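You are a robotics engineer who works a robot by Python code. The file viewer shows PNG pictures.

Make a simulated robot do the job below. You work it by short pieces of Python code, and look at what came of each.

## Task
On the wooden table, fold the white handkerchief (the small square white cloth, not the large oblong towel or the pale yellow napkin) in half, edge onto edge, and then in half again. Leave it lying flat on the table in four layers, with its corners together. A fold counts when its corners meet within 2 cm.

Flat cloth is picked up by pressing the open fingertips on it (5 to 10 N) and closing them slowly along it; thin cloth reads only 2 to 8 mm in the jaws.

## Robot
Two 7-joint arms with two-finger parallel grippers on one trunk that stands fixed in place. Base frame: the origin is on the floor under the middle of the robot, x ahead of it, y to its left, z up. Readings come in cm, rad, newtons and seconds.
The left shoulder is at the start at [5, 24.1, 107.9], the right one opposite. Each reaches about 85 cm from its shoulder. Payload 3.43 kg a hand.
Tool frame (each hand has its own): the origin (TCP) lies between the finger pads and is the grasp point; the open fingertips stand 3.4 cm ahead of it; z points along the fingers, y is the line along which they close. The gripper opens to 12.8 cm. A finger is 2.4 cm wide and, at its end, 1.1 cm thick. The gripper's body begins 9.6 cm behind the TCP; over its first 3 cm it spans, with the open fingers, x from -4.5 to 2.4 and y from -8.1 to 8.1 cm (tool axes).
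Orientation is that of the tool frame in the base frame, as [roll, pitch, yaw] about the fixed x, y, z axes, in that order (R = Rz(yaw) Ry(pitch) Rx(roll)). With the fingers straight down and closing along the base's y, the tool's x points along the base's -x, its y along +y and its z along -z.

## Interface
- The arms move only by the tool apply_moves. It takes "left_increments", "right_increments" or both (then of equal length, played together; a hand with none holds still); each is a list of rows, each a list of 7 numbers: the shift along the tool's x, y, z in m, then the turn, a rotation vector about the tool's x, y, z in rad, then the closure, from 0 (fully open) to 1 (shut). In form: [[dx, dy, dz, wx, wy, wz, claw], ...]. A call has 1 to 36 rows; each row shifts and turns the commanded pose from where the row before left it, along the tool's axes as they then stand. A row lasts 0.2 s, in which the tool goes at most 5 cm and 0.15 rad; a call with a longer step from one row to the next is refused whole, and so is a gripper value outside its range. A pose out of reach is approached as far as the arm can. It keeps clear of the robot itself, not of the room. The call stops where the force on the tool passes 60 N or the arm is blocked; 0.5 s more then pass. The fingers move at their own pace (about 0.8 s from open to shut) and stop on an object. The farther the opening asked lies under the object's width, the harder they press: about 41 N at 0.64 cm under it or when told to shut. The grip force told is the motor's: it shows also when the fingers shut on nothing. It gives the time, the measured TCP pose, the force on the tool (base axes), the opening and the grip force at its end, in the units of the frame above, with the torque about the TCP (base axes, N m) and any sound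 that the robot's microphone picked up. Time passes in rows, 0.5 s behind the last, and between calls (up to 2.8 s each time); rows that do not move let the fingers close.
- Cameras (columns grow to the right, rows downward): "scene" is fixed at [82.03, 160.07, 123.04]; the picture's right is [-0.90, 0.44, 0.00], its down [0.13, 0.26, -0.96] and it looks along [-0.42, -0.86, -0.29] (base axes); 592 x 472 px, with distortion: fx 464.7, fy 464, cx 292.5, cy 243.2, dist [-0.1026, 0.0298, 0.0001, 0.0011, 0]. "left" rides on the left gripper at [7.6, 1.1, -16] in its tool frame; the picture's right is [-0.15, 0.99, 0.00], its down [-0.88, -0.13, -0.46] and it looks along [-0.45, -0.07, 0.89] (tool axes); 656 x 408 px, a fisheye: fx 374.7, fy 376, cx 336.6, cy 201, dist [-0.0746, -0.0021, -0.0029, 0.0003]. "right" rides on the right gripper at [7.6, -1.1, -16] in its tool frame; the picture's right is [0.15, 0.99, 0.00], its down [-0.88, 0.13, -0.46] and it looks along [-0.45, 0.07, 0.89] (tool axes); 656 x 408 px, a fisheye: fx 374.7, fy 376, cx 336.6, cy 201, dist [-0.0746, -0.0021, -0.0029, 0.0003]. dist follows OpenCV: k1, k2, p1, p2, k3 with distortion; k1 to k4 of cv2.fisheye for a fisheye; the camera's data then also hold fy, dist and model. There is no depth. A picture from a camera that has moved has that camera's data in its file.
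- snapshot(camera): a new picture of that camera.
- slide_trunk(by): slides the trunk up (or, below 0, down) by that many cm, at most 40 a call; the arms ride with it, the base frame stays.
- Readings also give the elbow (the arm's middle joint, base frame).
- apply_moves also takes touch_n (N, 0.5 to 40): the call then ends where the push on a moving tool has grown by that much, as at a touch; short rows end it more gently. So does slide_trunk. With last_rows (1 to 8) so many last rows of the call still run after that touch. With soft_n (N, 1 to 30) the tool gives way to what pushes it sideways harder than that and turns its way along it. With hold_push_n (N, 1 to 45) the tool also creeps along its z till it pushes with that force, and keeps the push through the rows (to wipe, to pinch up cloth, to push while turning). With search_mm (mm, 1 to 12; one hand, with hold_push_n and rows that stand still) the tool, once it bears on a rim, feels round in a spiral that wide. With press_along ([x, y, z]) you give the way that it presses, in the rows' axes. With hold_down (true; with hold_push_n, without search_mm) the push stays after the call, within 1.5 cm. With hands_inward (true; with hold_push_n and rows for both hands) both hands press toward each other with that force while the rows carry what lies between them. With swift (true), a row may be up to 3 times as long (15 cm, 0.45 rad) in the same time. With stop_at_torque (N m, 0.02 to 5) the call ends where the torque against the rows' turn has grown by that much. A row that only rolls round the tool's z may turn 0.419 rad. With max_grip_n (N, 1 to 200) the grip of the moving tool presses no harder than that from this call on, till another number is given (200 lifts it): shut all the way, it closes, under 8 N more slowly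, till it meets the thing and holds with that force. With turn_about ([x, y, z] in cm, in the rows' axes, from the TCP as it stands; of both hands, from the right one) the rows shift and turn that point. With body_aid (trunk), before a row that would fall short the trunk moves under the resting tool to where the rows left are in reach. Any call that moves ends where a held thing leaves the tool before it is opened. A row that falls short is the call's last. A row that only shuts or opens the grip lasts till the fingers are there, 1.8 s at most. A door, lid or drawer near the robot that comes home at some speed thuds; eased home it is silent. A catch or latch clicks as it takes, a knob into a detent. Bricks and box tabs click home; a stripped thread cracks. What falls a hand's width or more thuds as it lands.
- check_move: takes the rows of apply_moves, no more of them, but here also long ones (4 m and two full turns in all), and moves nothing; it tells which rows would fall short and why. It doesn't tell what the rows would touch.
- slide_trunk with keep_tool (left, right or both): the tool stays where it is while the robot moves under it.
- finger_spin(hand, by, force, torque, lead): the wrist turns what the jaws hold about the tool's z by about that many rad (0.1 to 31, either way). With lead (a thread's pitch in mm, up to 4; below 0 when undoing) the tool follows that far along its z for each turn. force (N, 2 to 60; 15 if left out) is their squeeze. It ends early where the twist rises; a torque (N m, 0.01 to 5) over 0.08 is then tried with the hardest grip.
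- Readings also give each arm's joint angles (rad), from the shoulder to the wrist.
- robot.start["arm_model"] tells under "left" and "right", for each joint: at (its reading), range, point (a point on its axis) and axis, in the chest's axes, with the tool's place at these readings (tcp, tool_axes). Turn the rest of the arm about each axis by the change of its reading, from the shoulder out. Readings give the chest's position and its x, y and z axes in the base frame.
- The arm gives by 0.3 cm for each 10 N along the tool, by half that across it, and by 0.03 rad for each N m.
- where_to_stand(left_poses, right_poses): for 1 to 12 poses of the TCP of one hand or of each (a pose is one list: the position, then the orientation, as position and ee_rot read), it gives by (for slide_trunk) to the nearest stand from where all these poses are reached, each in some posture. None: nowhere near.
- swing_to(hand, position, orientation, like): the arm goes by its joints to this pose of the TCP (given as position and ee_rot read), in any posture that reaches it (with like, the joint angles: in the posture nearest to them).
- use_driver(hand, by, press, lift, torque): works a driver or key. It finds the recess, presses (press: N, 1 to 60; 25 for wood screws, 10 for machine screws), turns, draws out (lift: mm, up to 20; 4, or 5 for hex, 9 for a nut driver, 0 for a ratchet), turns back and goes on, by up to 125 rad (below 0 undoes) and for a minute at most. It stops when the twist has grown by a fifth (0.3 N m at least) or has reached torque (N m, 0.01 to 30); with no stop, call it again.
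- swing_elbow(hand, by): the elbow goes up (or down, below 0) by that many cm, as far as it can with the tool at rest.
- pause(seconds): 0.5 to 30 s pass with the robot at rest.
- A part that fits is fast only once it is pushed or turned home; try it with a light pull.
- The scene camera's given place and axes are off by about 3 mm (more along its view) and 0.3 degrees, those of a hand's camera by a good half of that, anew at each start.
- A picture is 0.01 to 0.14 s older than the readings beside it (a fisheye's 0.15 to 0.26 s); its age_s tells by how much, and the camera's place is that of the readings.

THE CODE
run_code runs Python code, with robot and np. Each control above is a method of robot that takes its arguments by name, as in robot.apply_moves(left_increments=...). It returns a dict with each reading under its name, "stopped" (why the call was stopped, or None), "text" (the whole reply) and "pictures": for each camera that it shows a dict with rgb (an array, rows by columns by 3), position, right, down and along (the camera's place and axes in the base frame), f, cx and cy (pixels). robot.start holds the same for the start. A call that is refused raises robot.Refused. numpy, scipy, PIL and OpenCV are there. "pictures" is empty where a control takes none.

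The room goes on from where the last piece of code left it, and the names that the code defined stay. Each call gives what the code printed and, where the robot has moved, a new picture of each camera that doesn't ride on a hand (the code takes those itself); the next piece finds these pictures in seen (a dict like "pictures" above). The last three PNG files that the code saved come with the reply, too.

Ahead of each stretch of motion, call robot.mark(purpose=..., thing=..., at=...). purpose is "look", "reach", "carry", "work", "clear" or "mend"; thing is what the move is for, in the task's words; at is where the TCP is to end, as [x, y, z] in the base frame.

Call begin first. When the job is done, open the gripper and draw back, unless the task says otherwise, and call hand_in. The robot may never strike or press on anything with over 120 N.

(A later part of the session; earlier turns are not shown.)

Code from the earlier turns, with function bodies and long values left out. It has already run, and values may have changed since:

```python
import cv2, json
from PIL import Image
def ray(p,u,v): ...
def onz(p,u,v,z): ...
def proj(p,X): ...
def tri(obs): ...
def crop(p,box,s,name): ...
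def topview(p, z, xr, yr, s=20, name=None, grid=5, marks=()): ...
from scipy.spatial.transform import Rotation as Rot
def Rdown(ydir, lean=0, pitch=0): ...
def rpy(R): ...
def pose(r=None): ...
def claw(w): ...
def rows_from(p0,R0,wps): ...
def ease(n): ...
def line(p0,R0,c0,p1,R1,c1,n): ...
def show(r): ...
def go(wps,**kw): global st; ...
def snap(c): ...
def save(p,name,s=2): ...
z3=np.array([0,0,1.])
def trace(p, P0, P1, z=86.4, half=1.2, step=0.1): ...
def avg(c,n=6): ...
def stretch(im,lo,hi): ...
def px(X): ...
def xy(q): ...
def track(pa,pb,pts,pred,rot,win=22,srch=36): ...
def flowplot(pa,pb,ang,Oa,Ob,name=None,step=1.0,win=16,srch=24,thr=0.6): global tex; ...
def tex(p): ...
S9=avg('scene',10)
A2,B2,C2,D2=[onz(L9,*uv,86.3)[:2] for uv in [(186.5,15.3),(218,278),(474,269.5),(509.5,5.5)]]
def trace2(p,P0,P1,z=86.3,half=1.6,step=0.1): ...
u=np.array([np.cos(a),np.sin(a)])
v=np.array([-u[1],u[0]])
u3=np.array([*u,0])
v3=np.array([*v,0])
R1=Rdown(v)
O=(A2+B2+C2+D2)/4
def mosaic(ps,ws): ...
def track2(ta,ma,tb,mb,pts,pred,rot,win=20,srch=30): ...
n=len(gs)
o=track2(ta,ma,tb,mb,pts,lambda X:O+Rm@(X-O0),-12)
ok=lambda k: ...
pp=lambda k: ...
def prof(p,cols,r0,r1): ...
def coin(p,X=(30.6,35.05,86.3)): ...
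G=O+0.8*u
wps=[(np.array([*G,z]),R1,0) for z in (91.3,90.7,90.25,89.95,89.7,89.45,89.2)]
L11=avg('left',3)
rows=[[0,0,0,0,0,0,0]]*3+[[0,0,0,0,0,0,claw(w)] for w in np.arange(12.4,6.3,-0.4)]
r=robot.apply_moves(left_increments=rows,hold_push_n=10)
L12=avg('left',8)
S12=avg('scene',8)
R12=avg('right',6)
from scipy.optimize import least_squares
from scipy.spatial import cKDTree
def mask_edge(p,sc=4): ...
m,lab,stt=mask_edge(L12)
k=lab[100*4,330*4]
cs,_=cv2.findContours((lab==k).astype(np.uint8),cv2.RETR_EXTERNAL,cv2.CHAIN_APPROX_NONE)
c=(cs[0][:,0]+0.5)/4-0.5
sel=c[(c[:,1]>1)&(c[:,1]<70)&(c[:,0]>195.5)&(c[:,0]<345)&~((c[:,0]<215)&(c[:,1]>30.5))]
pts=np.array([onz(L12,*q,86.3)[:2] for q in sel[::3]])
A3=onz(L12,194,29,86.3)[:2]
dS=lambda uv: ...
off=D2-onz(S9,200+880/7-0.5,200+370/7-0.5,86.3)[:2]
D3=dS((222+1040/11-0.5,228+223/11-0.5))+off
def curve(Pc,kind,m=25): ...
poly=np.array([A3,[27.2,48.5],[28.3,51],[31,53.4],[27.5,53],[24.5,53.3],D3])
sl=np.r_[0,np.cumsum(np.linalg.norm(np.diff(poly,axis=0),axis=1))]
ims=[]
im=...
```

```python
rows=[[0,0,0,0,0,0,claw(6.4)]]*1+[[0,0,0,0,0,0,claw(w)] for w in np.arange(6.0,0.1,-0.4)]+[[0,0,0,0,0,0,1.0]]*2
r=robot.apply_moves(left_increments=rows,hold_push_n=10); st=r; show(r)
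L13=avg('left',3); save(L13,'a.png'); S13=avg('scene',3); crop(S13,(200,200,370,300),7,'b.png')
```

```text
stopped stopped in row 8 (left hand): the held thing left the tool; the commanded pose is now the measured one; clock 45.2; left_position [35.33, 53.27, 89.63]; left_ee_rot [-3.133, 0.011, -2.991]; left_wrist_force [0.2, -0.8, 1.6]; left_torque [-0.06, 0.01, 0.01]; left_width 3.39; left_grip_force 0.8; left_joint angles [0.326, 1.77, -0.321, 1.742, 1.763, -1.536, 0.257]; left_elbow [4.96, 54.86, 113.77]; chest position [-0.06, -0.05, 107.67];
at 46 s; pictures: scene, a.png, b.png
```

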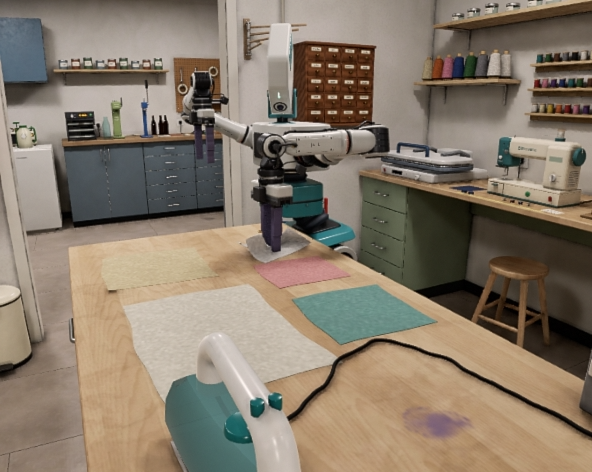

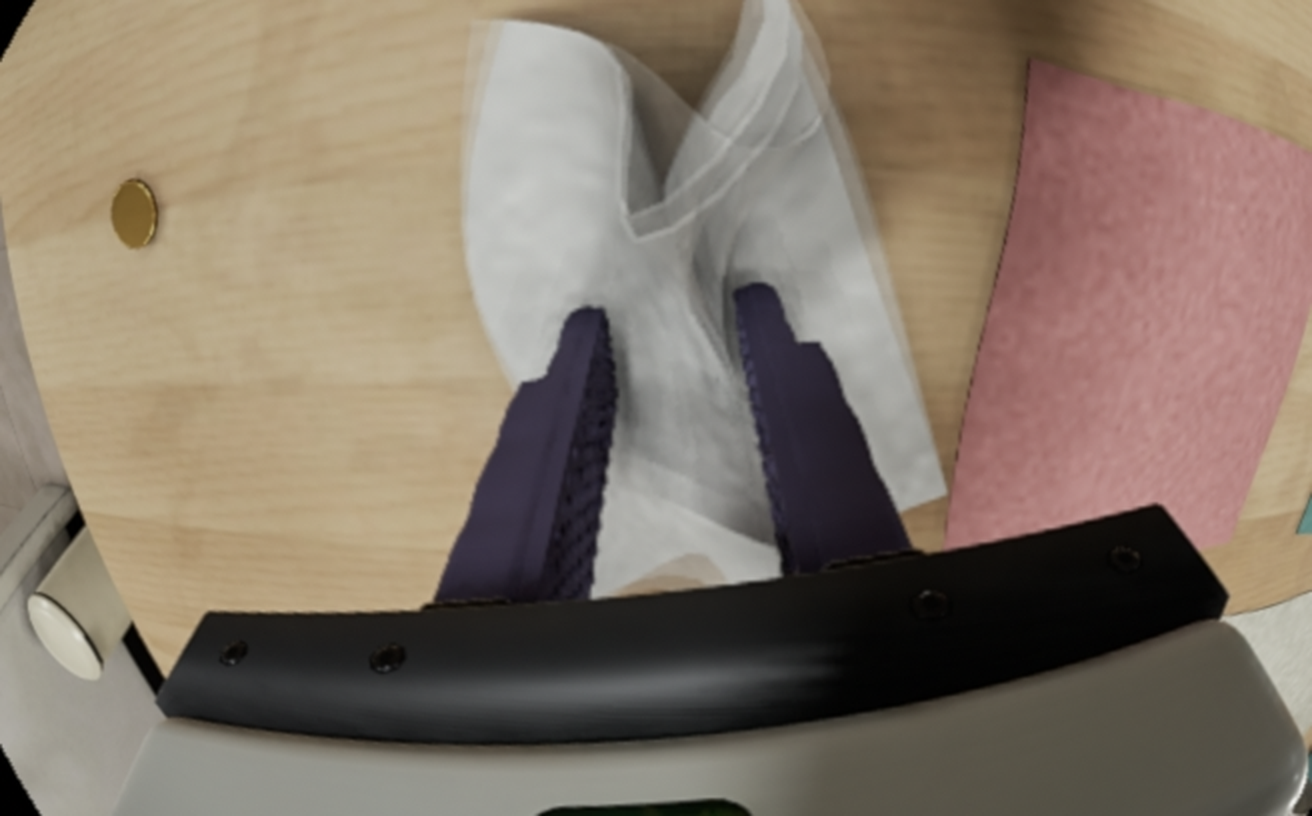

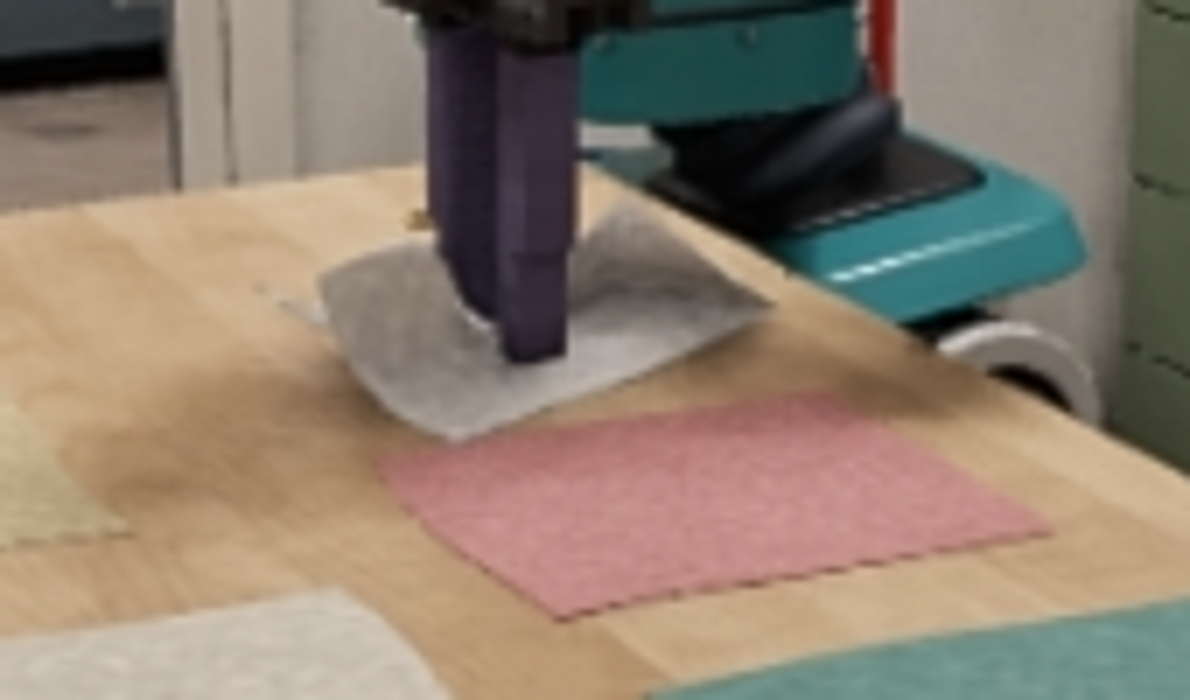

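```python
rr=robot.snapshot(camera='left'); print(rr['text'][:300])
L14=rr['pictures']['left']; save(L14,'a.png'); S14=snap('scene'); crop(S14,(200,200,370,300),7,'b.png')
L14b=snap('left'); print(np.abs(L14b['rgb'].astype(float)-L14['rgb']).mean()); save(L14b,'c.png',1)
```

```text
taken
1.0739727801689782
at 48 s; pictures: a.png, b.png, c.png
```

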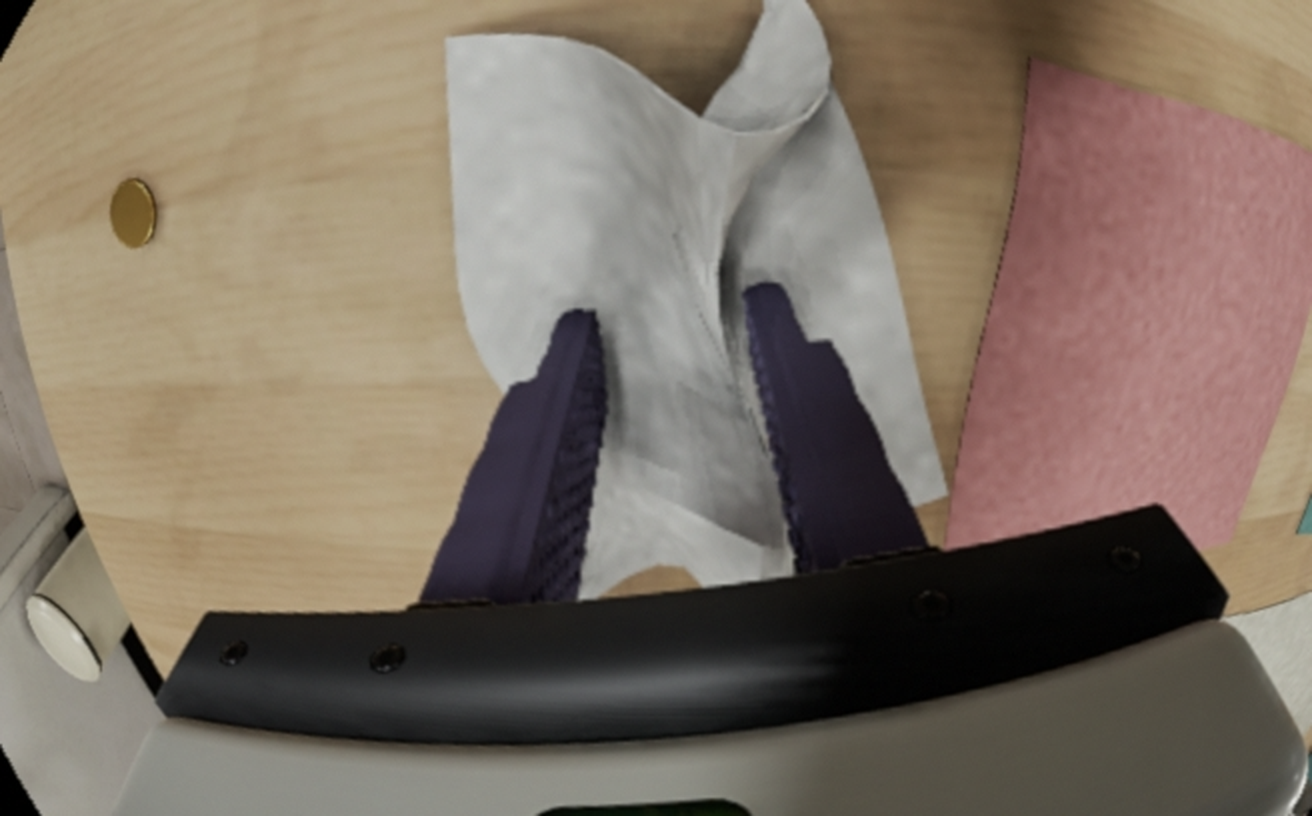

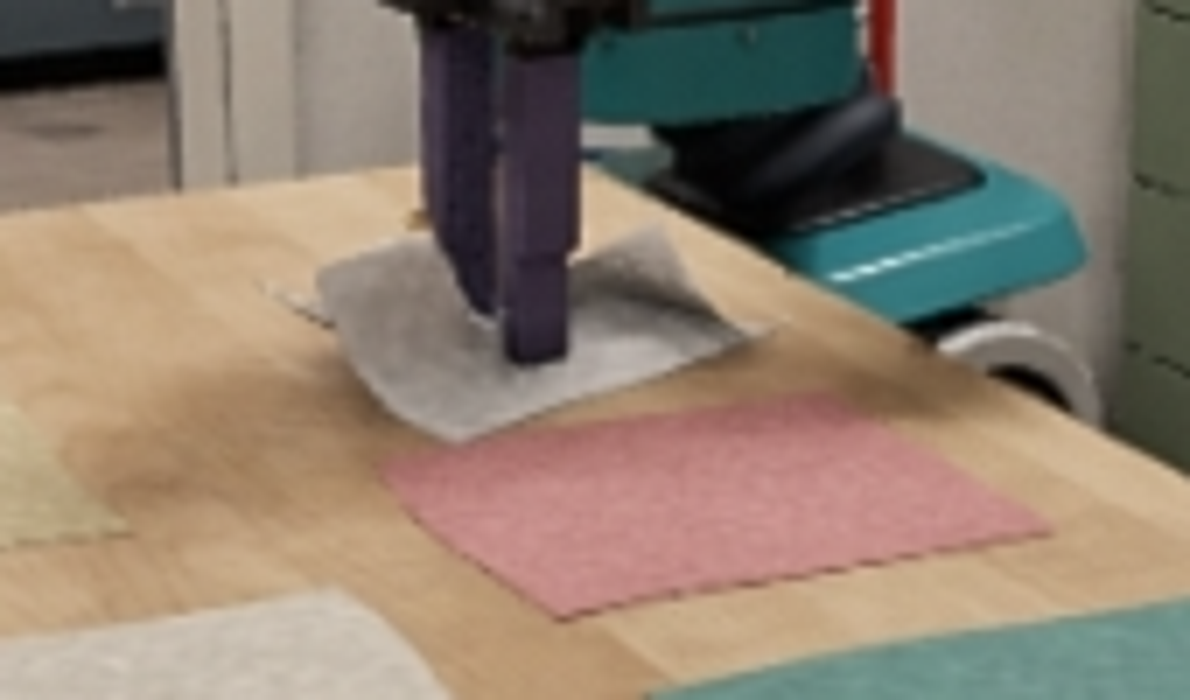

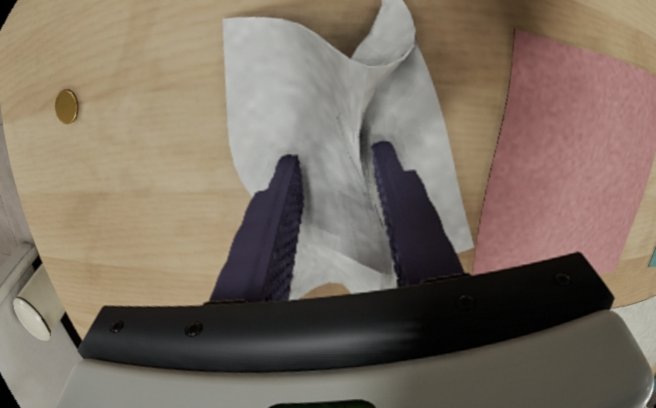

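```python
robot.mark(purpose='work',thing='white handkerchief',at=[35.3,53.3,89.6])
rows=[[0,0,0,0,0,0,claw(3.4)]]*2+[[0,0,0,0,0,0,claw(w)] for w in np.arange(2.9,0.1,-0.45)]+[[0,0,0,0,0,0,1.0]]*2
r=robot.apply_moves(left_increments=rows,hold_push_n=8); st=r; show(r)
S15=snap('scene'); L15=snap('left'); save(L15,'a.png'); crop(S15,(200,200,370,300),7,'b.png')
```

```text
stopped None; clock 60.8; left_position [35.41, 53.28, 89.64]; left_ee_rot [-3.139, 0.013, -2.99]; left_wrist_force [-0.1, -0.1, 8.4]; left_torque [0.02, 0.07, -0.03]; left_width 0.69; left_grip_force 9.7; left_joint angles [0.325, 1.77, -0.323, 1.747, 1.756, -1.534, 0.262]; left_elbow [4.96, 54.86, 113.77]; chest position [-0.09, -0.07, 107.68];
at 61 s; pictures: scene, a.png, b.png
```

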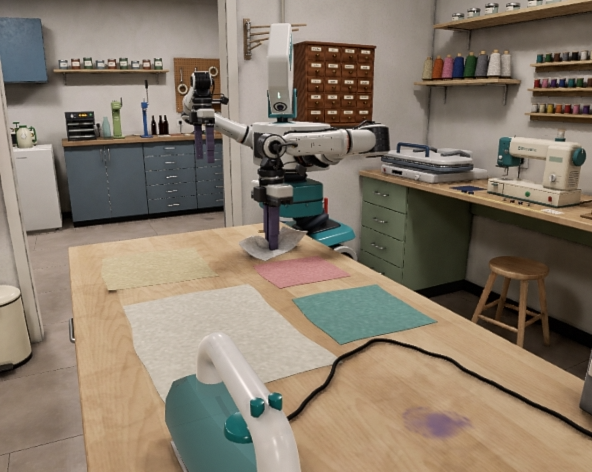

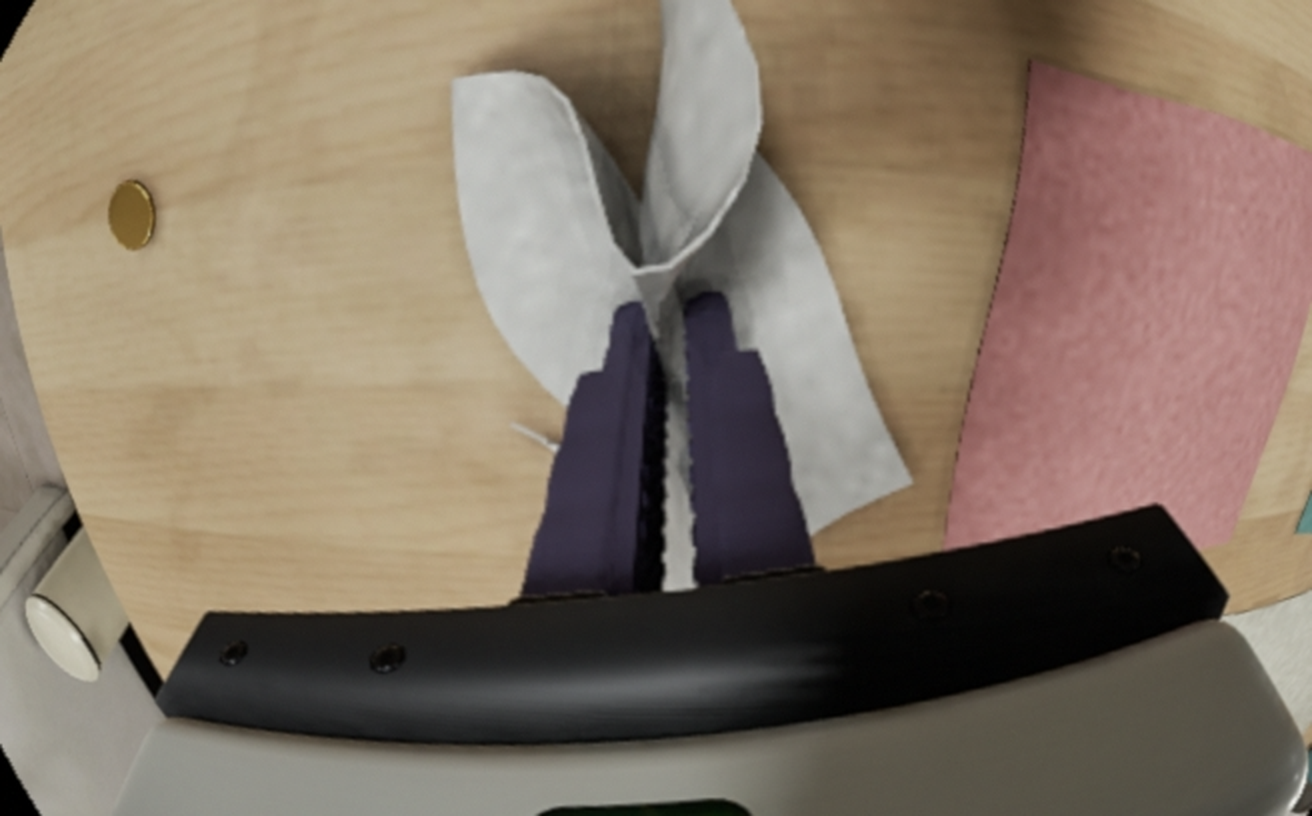

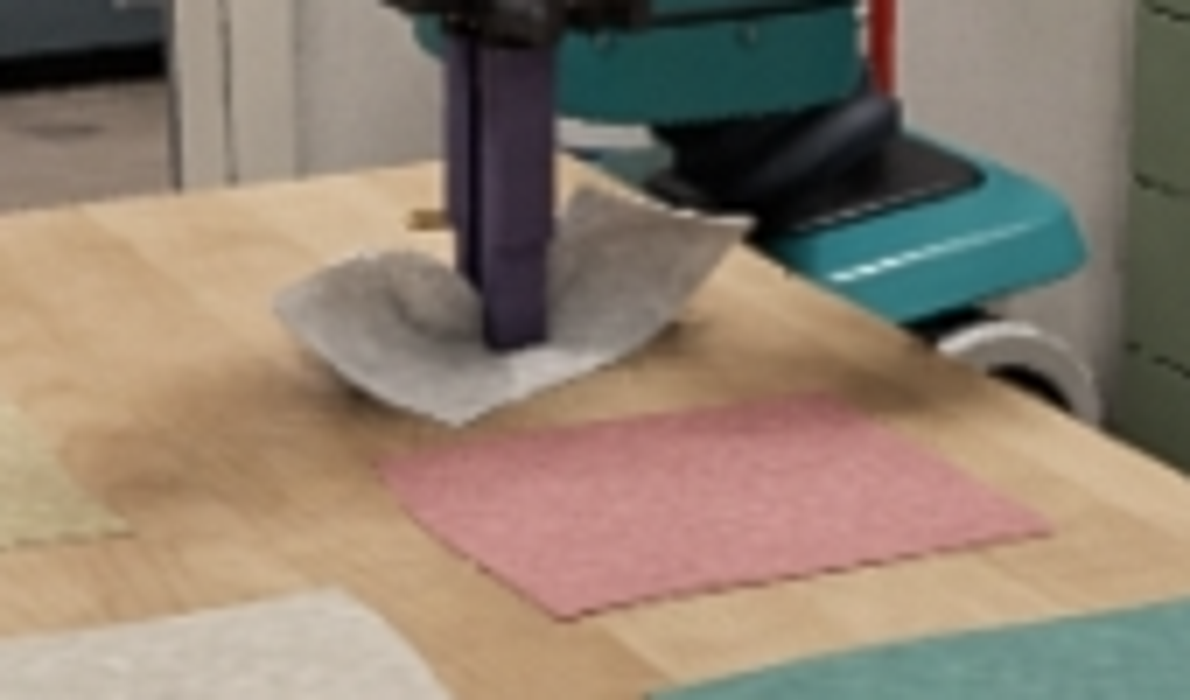

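```python
p0,R0=pose()
robot.mark(purpose='work',thing='white handkerchief',at=[35.4,53.0,96.0])
r=go(line(p0,R0,1,p0+6.5*z3-0.3*v3,R1,1,8)+[(p0+6.5*z3-0.3*v3,R1,1)]*1)
S16=snap('scene'); R16=snap('right'); L16=snap('left'); save(L16,'a.png'); crop(S16,(200,180,370,290),7,'b.png'); crop(R16,(556,60,656,280),5,'c.png')
```

```text
stopped None; clock 62.8; left_position [35.32, 53.0, 95.7]; left_ee_rot [-3.136, -0.003, -2.987]; left_wrist_force [0.4, -0.3, -0.3]; left_torque [0.0, -0.01, -0.02]; left_width 0.34; left_grip_force 41.0; left_joint angles [0.195, 1.773, -0.016, 1.686, 1.799, -1.728, 0.264]; left_elbow [5.72, 54.39, 114.13]; chest position [-0.05, -0.02, 107.68];
at 63 s; pictures: scene, a.png, b.png, c.png
```

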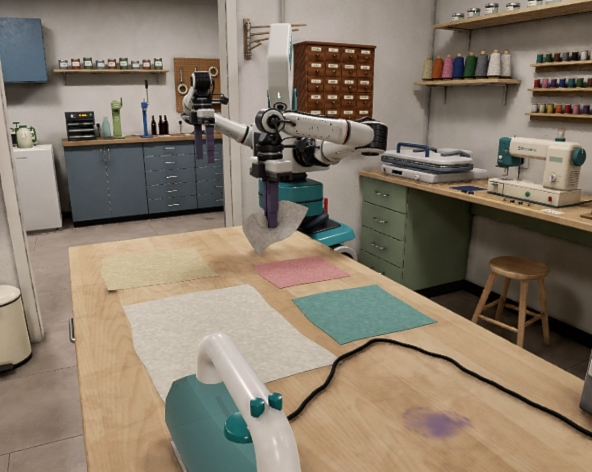

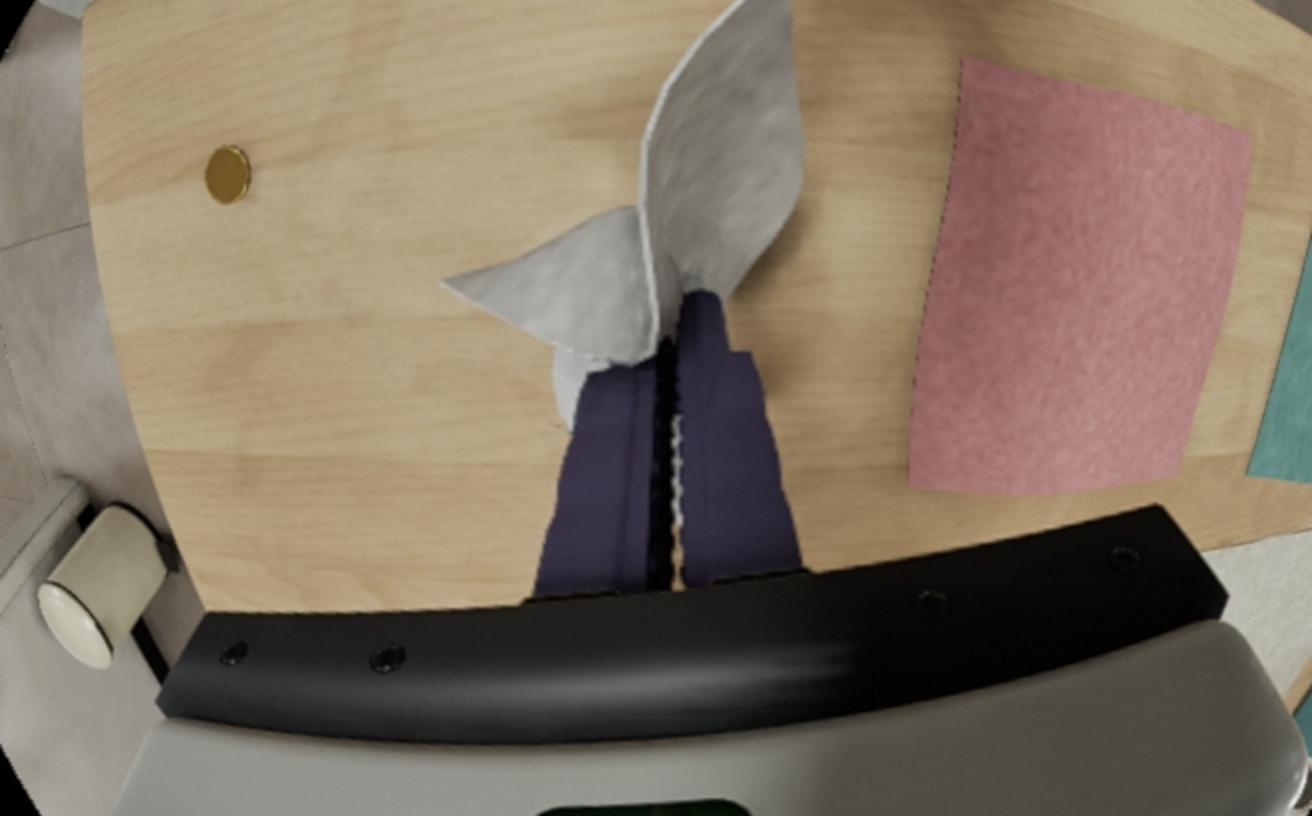

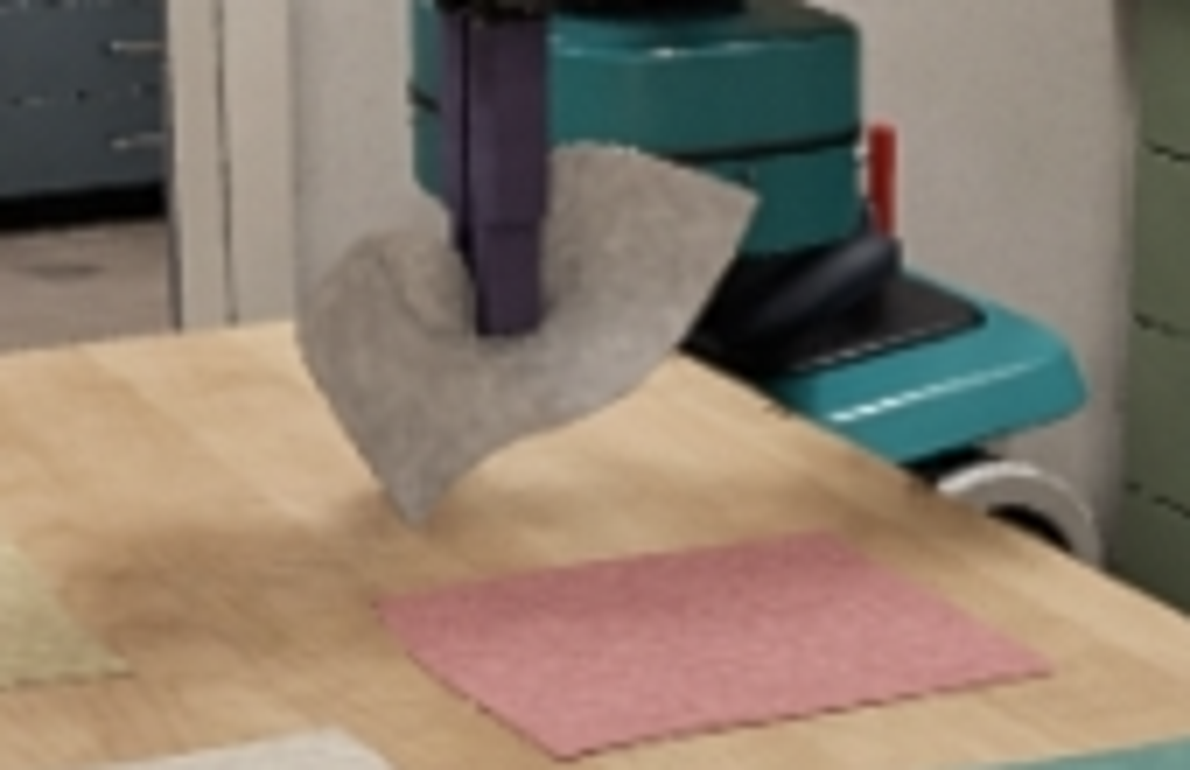

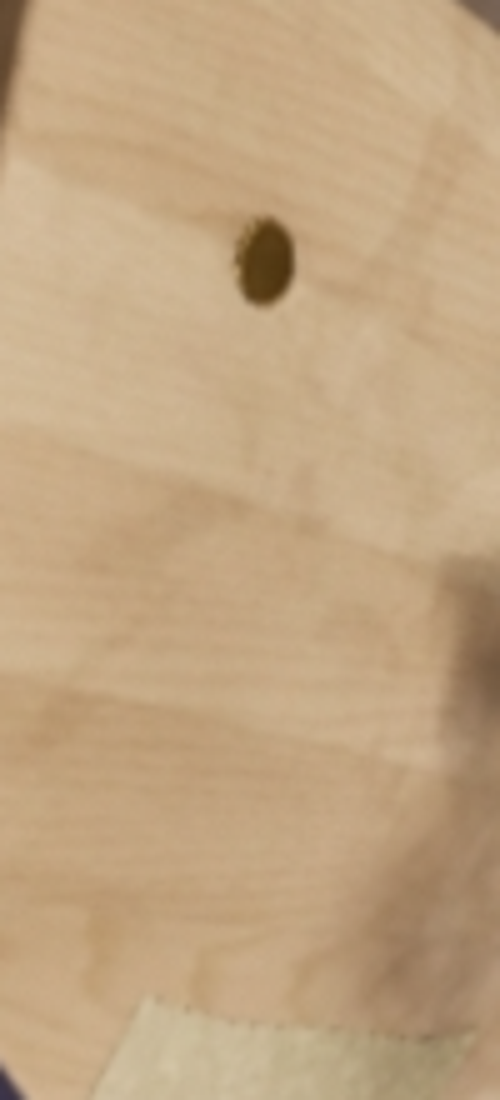

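```python
ZT=86.2
def lean_pose(tipxy,h,deg,axis,Rb):
    R=Rot.from_rotvec(np.radians(deg)*np.array(axis)).as_matrix()@Rb
    return np.array([tipxy[0],tipxy[1],ZT+h])-3.4*R[:,2],R
from scipy.interpolate import PchipInterpolator
def keypath(keys,n,axis,Rb,c=1.0):
    # keys: (t, x, y, h, deg[, claw])
    K=np.array([list(k)+([c] if len(k)==5 else []) for k in keys],float); f=PchipInterpolator(K[:,0],K[:,1:])
    return [(*lean_pose(q[:2],q[2],q[3],axis,Rb),float(np.clip(q[4],0,1))) for q in f(K[0,0]+(K[-1,0]-K[0,0])*ease(n))]
p0,R0=pose(); t0=p0+3.4*R0[:,2]
T1=np.array([35.9,49.8])
keys=[(0,t0[0],t0[1],t0[2]-ZT,0),(0.35,*(T1-0.5*v),6.6,28),(0.68,*(T1-1.6*v),4.8,53),(1,*T1,1.9,58)]
wps=keypath(keys,16,-u3,R1)
print(wps[-1][1][:,2],wps[-1][0])
ck=robot.check_move(left_increments=rows_from(p0,R0,wps))['text']; print(ck)
if 'every row' in ck:
    robot.mark(purpose='work',thing='white handkerchief',at=[round(float(x),1) for x in wps[-1][0]])
    r=go(wps)
    S17=snap('scene'); R17=snap('right'); L17=snap('left'); save(L17,'a.png'); crop(S17,(200,180,370,290),7,'b.png'); crop(R17,(556,60,656,280),5,'c.png')
```

```text
[ 0.12534949 -0.83873302 -0.52991926] [35.47381174 52.65169227 89.9017255 ]
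every row is in reach
stopped None; clock 66.4; left_position [35.64, 52.71, 90.18]; left_ee_rot [-2.131, -0.006, -2.996]; left_wrist_force [0.6, -0.8, 2.7]; left_torque [-0.04, 0.07, 0.01]; left_width 0.34; left_grip_force 40.7; left_joint angles [0.443, 1.454, -0.436, 0.955, 2.431, -1.895, -0.274]; left_elbow [8.79, 54.98, 104.49]; chest position [-0.05, -0.04, 107.72];
at 67 s; pictures: scene, a.png, b.png, c.png
```

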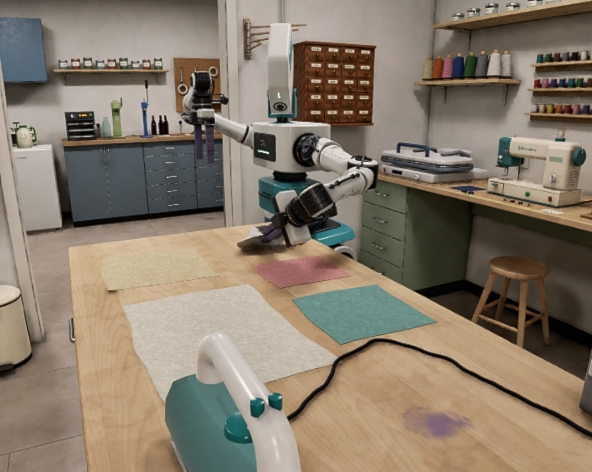

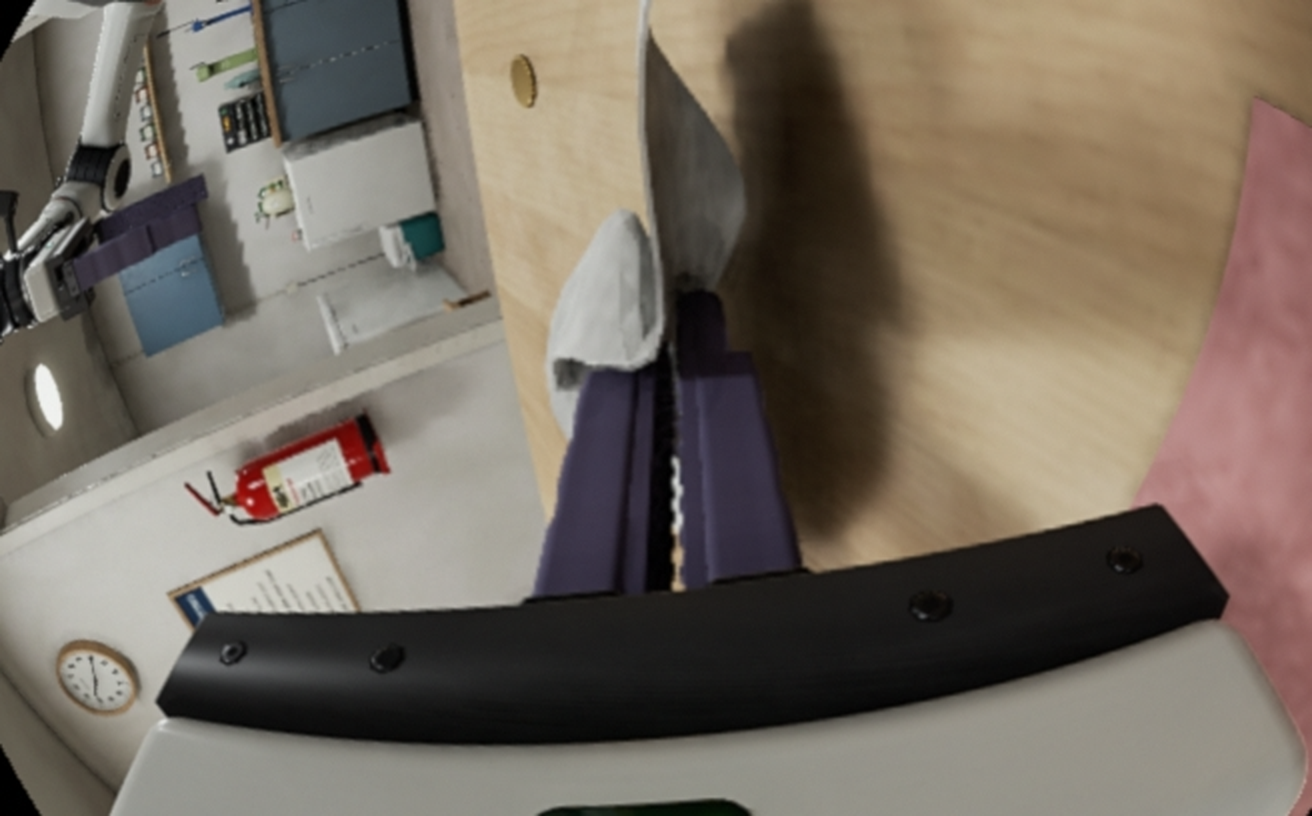

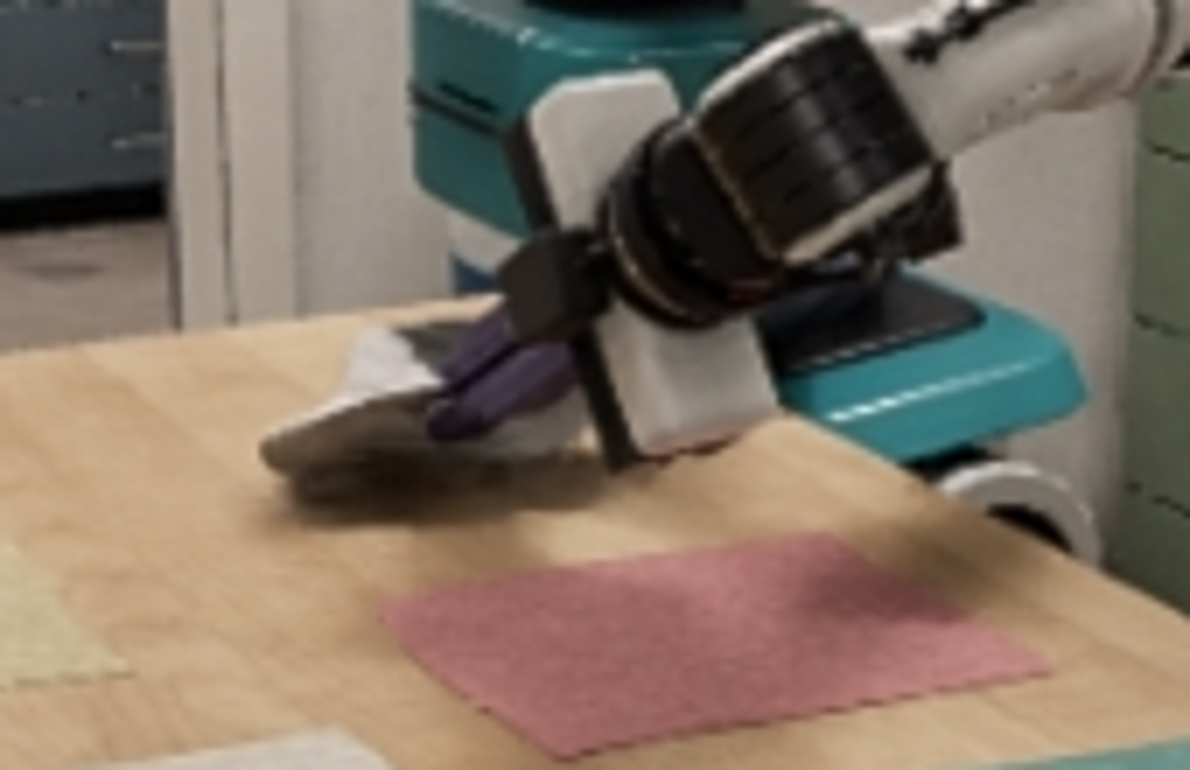

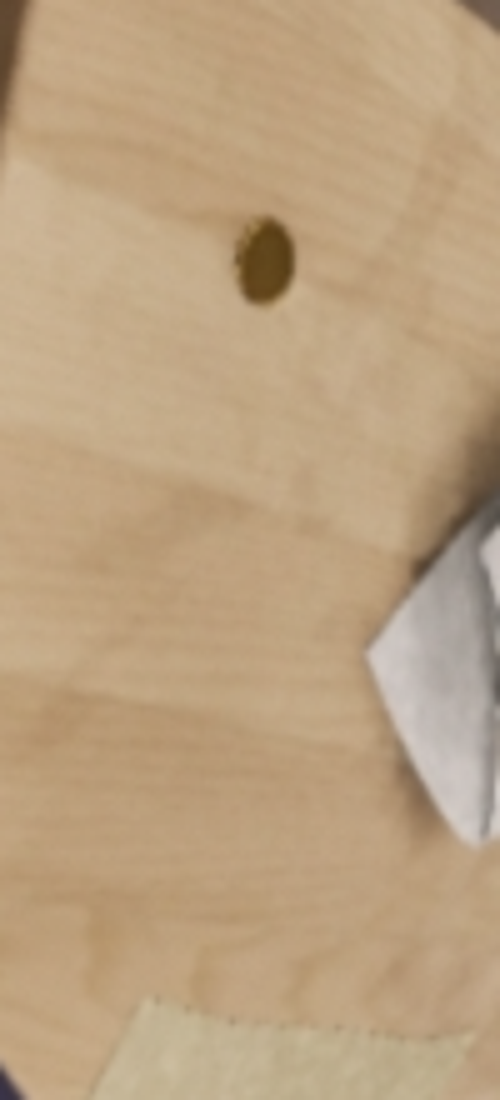

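```python
p0,R0=pose()
robot.mark(purpose='clear',thing='white handkerchief',at=[round(float(x),1) for x in p0-2*R0[:,1]])
wps=[(p0-R0[:,1]*(w-0.3)/2+0.15*z3,R0,claw(w)) for w in (0.9,1.5,2.2,2.9,3.6,4.2)]
r=go(wps+wps[-1:]*3); print(r.get('left_mean force'))
S18=snap('scene'); R18=snap('right'); L18=snap('left'); save(L18,'a.png'); crop(S18,(200,180,370,290),7,'b.png'); crop(R18,(556,60,656,280),5,'c.png')
```

```text
stopped None; clock 68.8; left_position [35.53, 51.68, 91.75]; left_ee_rot [-2.131, -0.004, -2.999]; left_wrist_force [0.0, -0.5, 0.4]; left_torque [-0.01, 0.03, -0.01]; left_width 4.12; left_grip_force 0.1; left_joint angles [0.407, 1.508, -0.431, 1.03, 2.498, -1.855, -0.244]; left_elbow [7.75, 54.91, 106.02]; chest position [-0.05, -0.02, 107.72]; 
[-0.12, -0.09, -0.17]
at 69 s; pictures: scene, a.png, b.png, c.png
```

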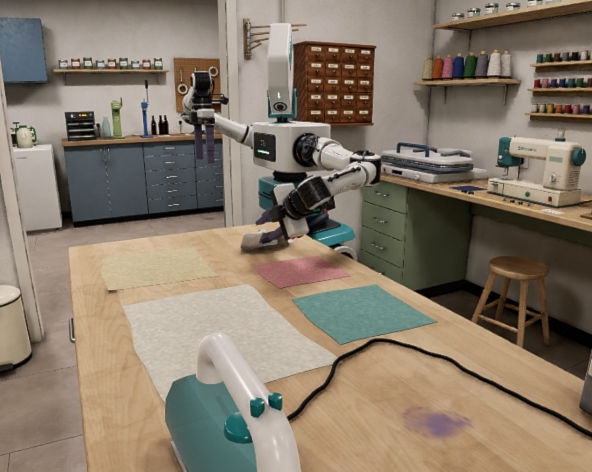

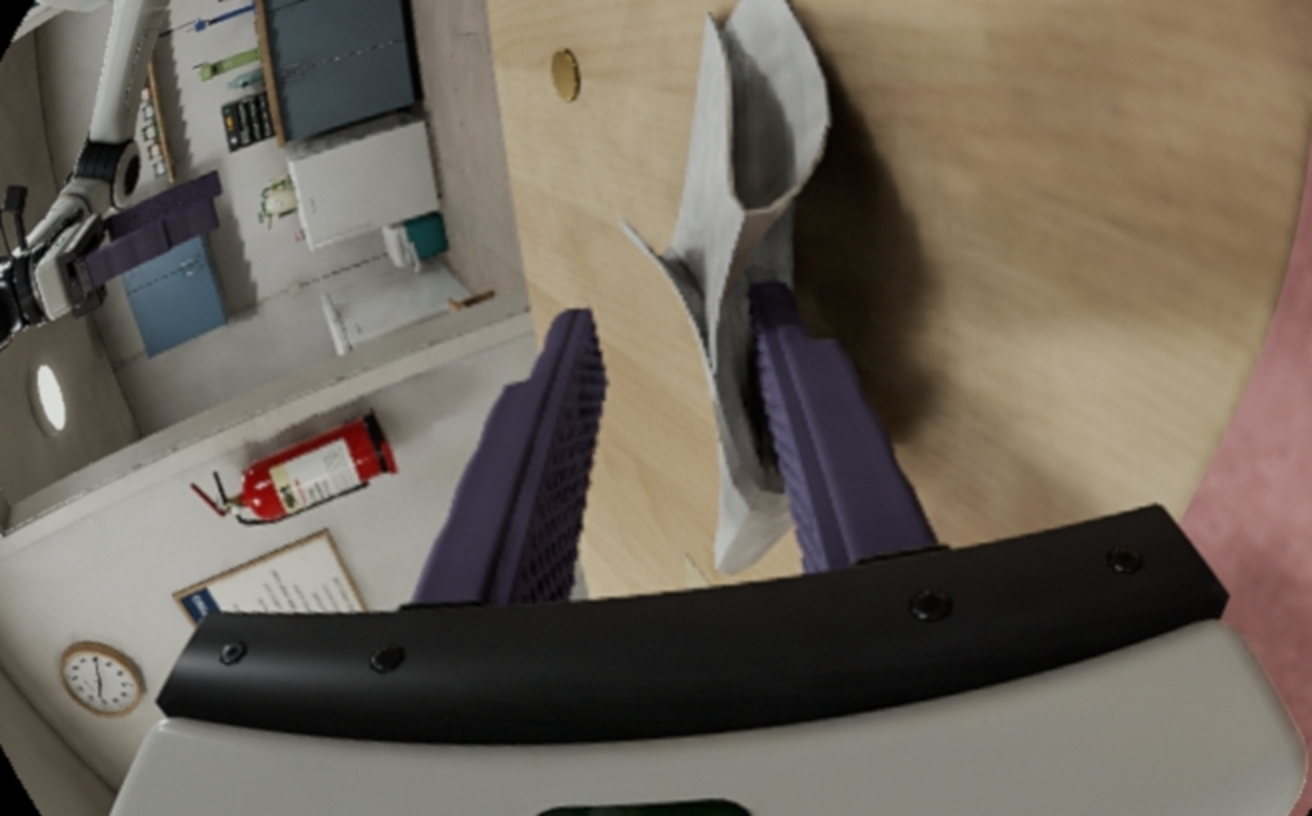

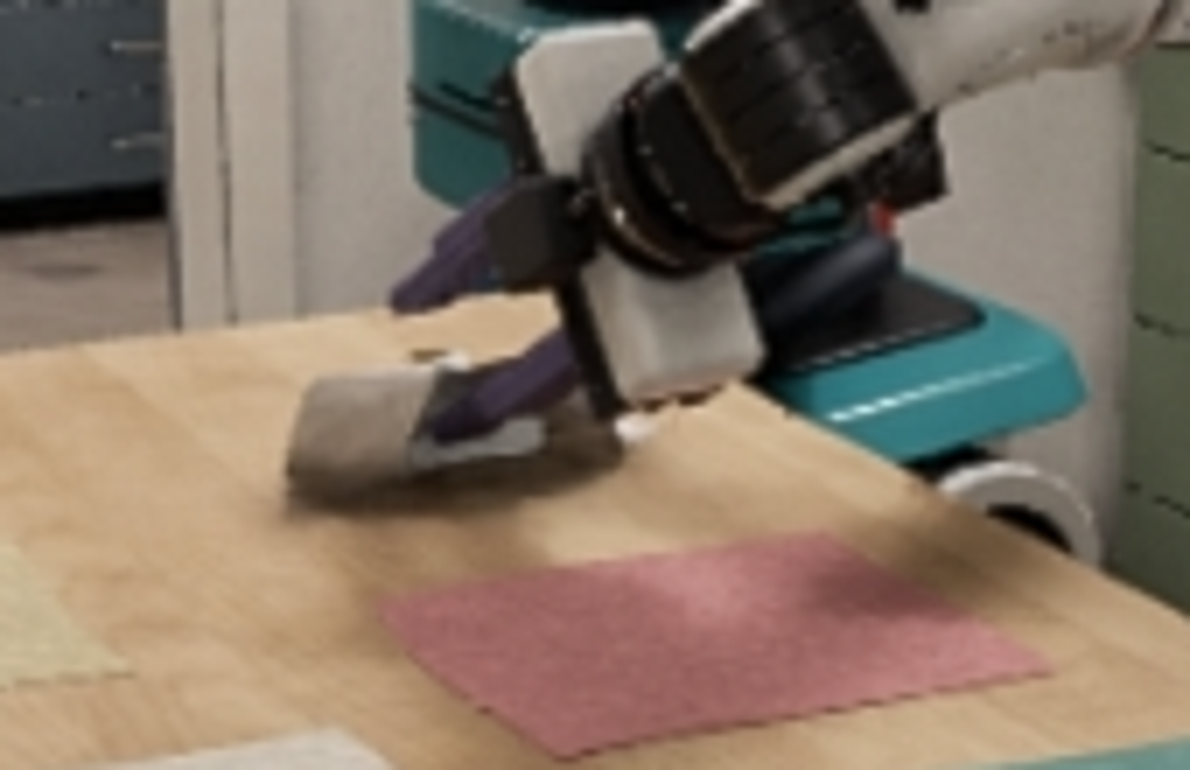

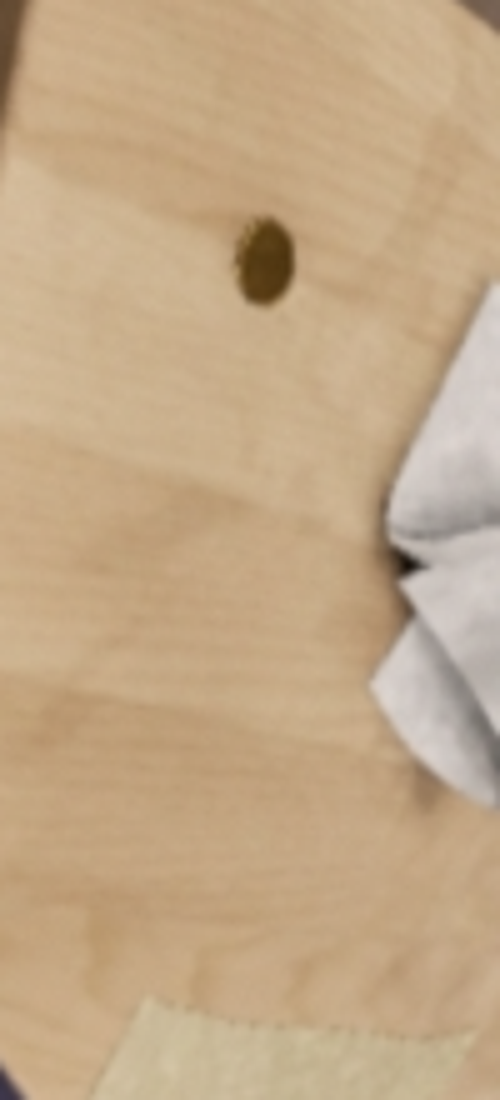

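```python
p0,R0=pose(); t0=(p0+3.4*R0[:,2]); h0=t0[2]-ZT; q=t0[:2]
keys=[(0,*q,h0,58,claw(4.2)),(0.22,*(q+4*v),h0-0.2,55,claw(4.2)),(0.42,*(q+7.5*v),h0+0.6,44,claw(5)),(0.7,*(q+6*v-0.5*u),7.5,22,claw(9)),(1,34.0,50.0,8,0,0)]
wps=keypath(keys,18,-u3,R1)
ck=robot.check_move(left_increments=rows_from(p0,R0,wps))['text']; print(ck)
if 'every row' in ck:
    robot.mark(purpose='clear',thing='white handkerchief',at=[round(float(x),1) for x in wps[-1][0]])
    r=go(wps)
    S19=snap('scene'); R19=snap('right'); L19=snap('left'); save(L19,'a.png'); crop(S19,(200,180,370,290),7,'b.png'); topview(L19,86.4,(18,52),(34,68),s=28,name='c.png')
```

```text
every row is in reach
stopped None; clock 73.2; left_position [34.14, 49.96, 97.58]; left_ee_rot [3.137, 0.006, -2.989]; left_wrist_force [0.2, 0.4, 0.1]; left_torque [-0.02, 0.0, 0.0]; left_width 12.81; left_grip_force 0.1; left_joint angles [1.293, 1.553, -0.846, 1.798, 1.667, -2.0, 0.415]; left_elbow [7.49, 54.82, 108.28]; chest position [-0.03, -0.02, 107.62];
at 73 s; pictures: scene, a.png, b.png, c.png
```

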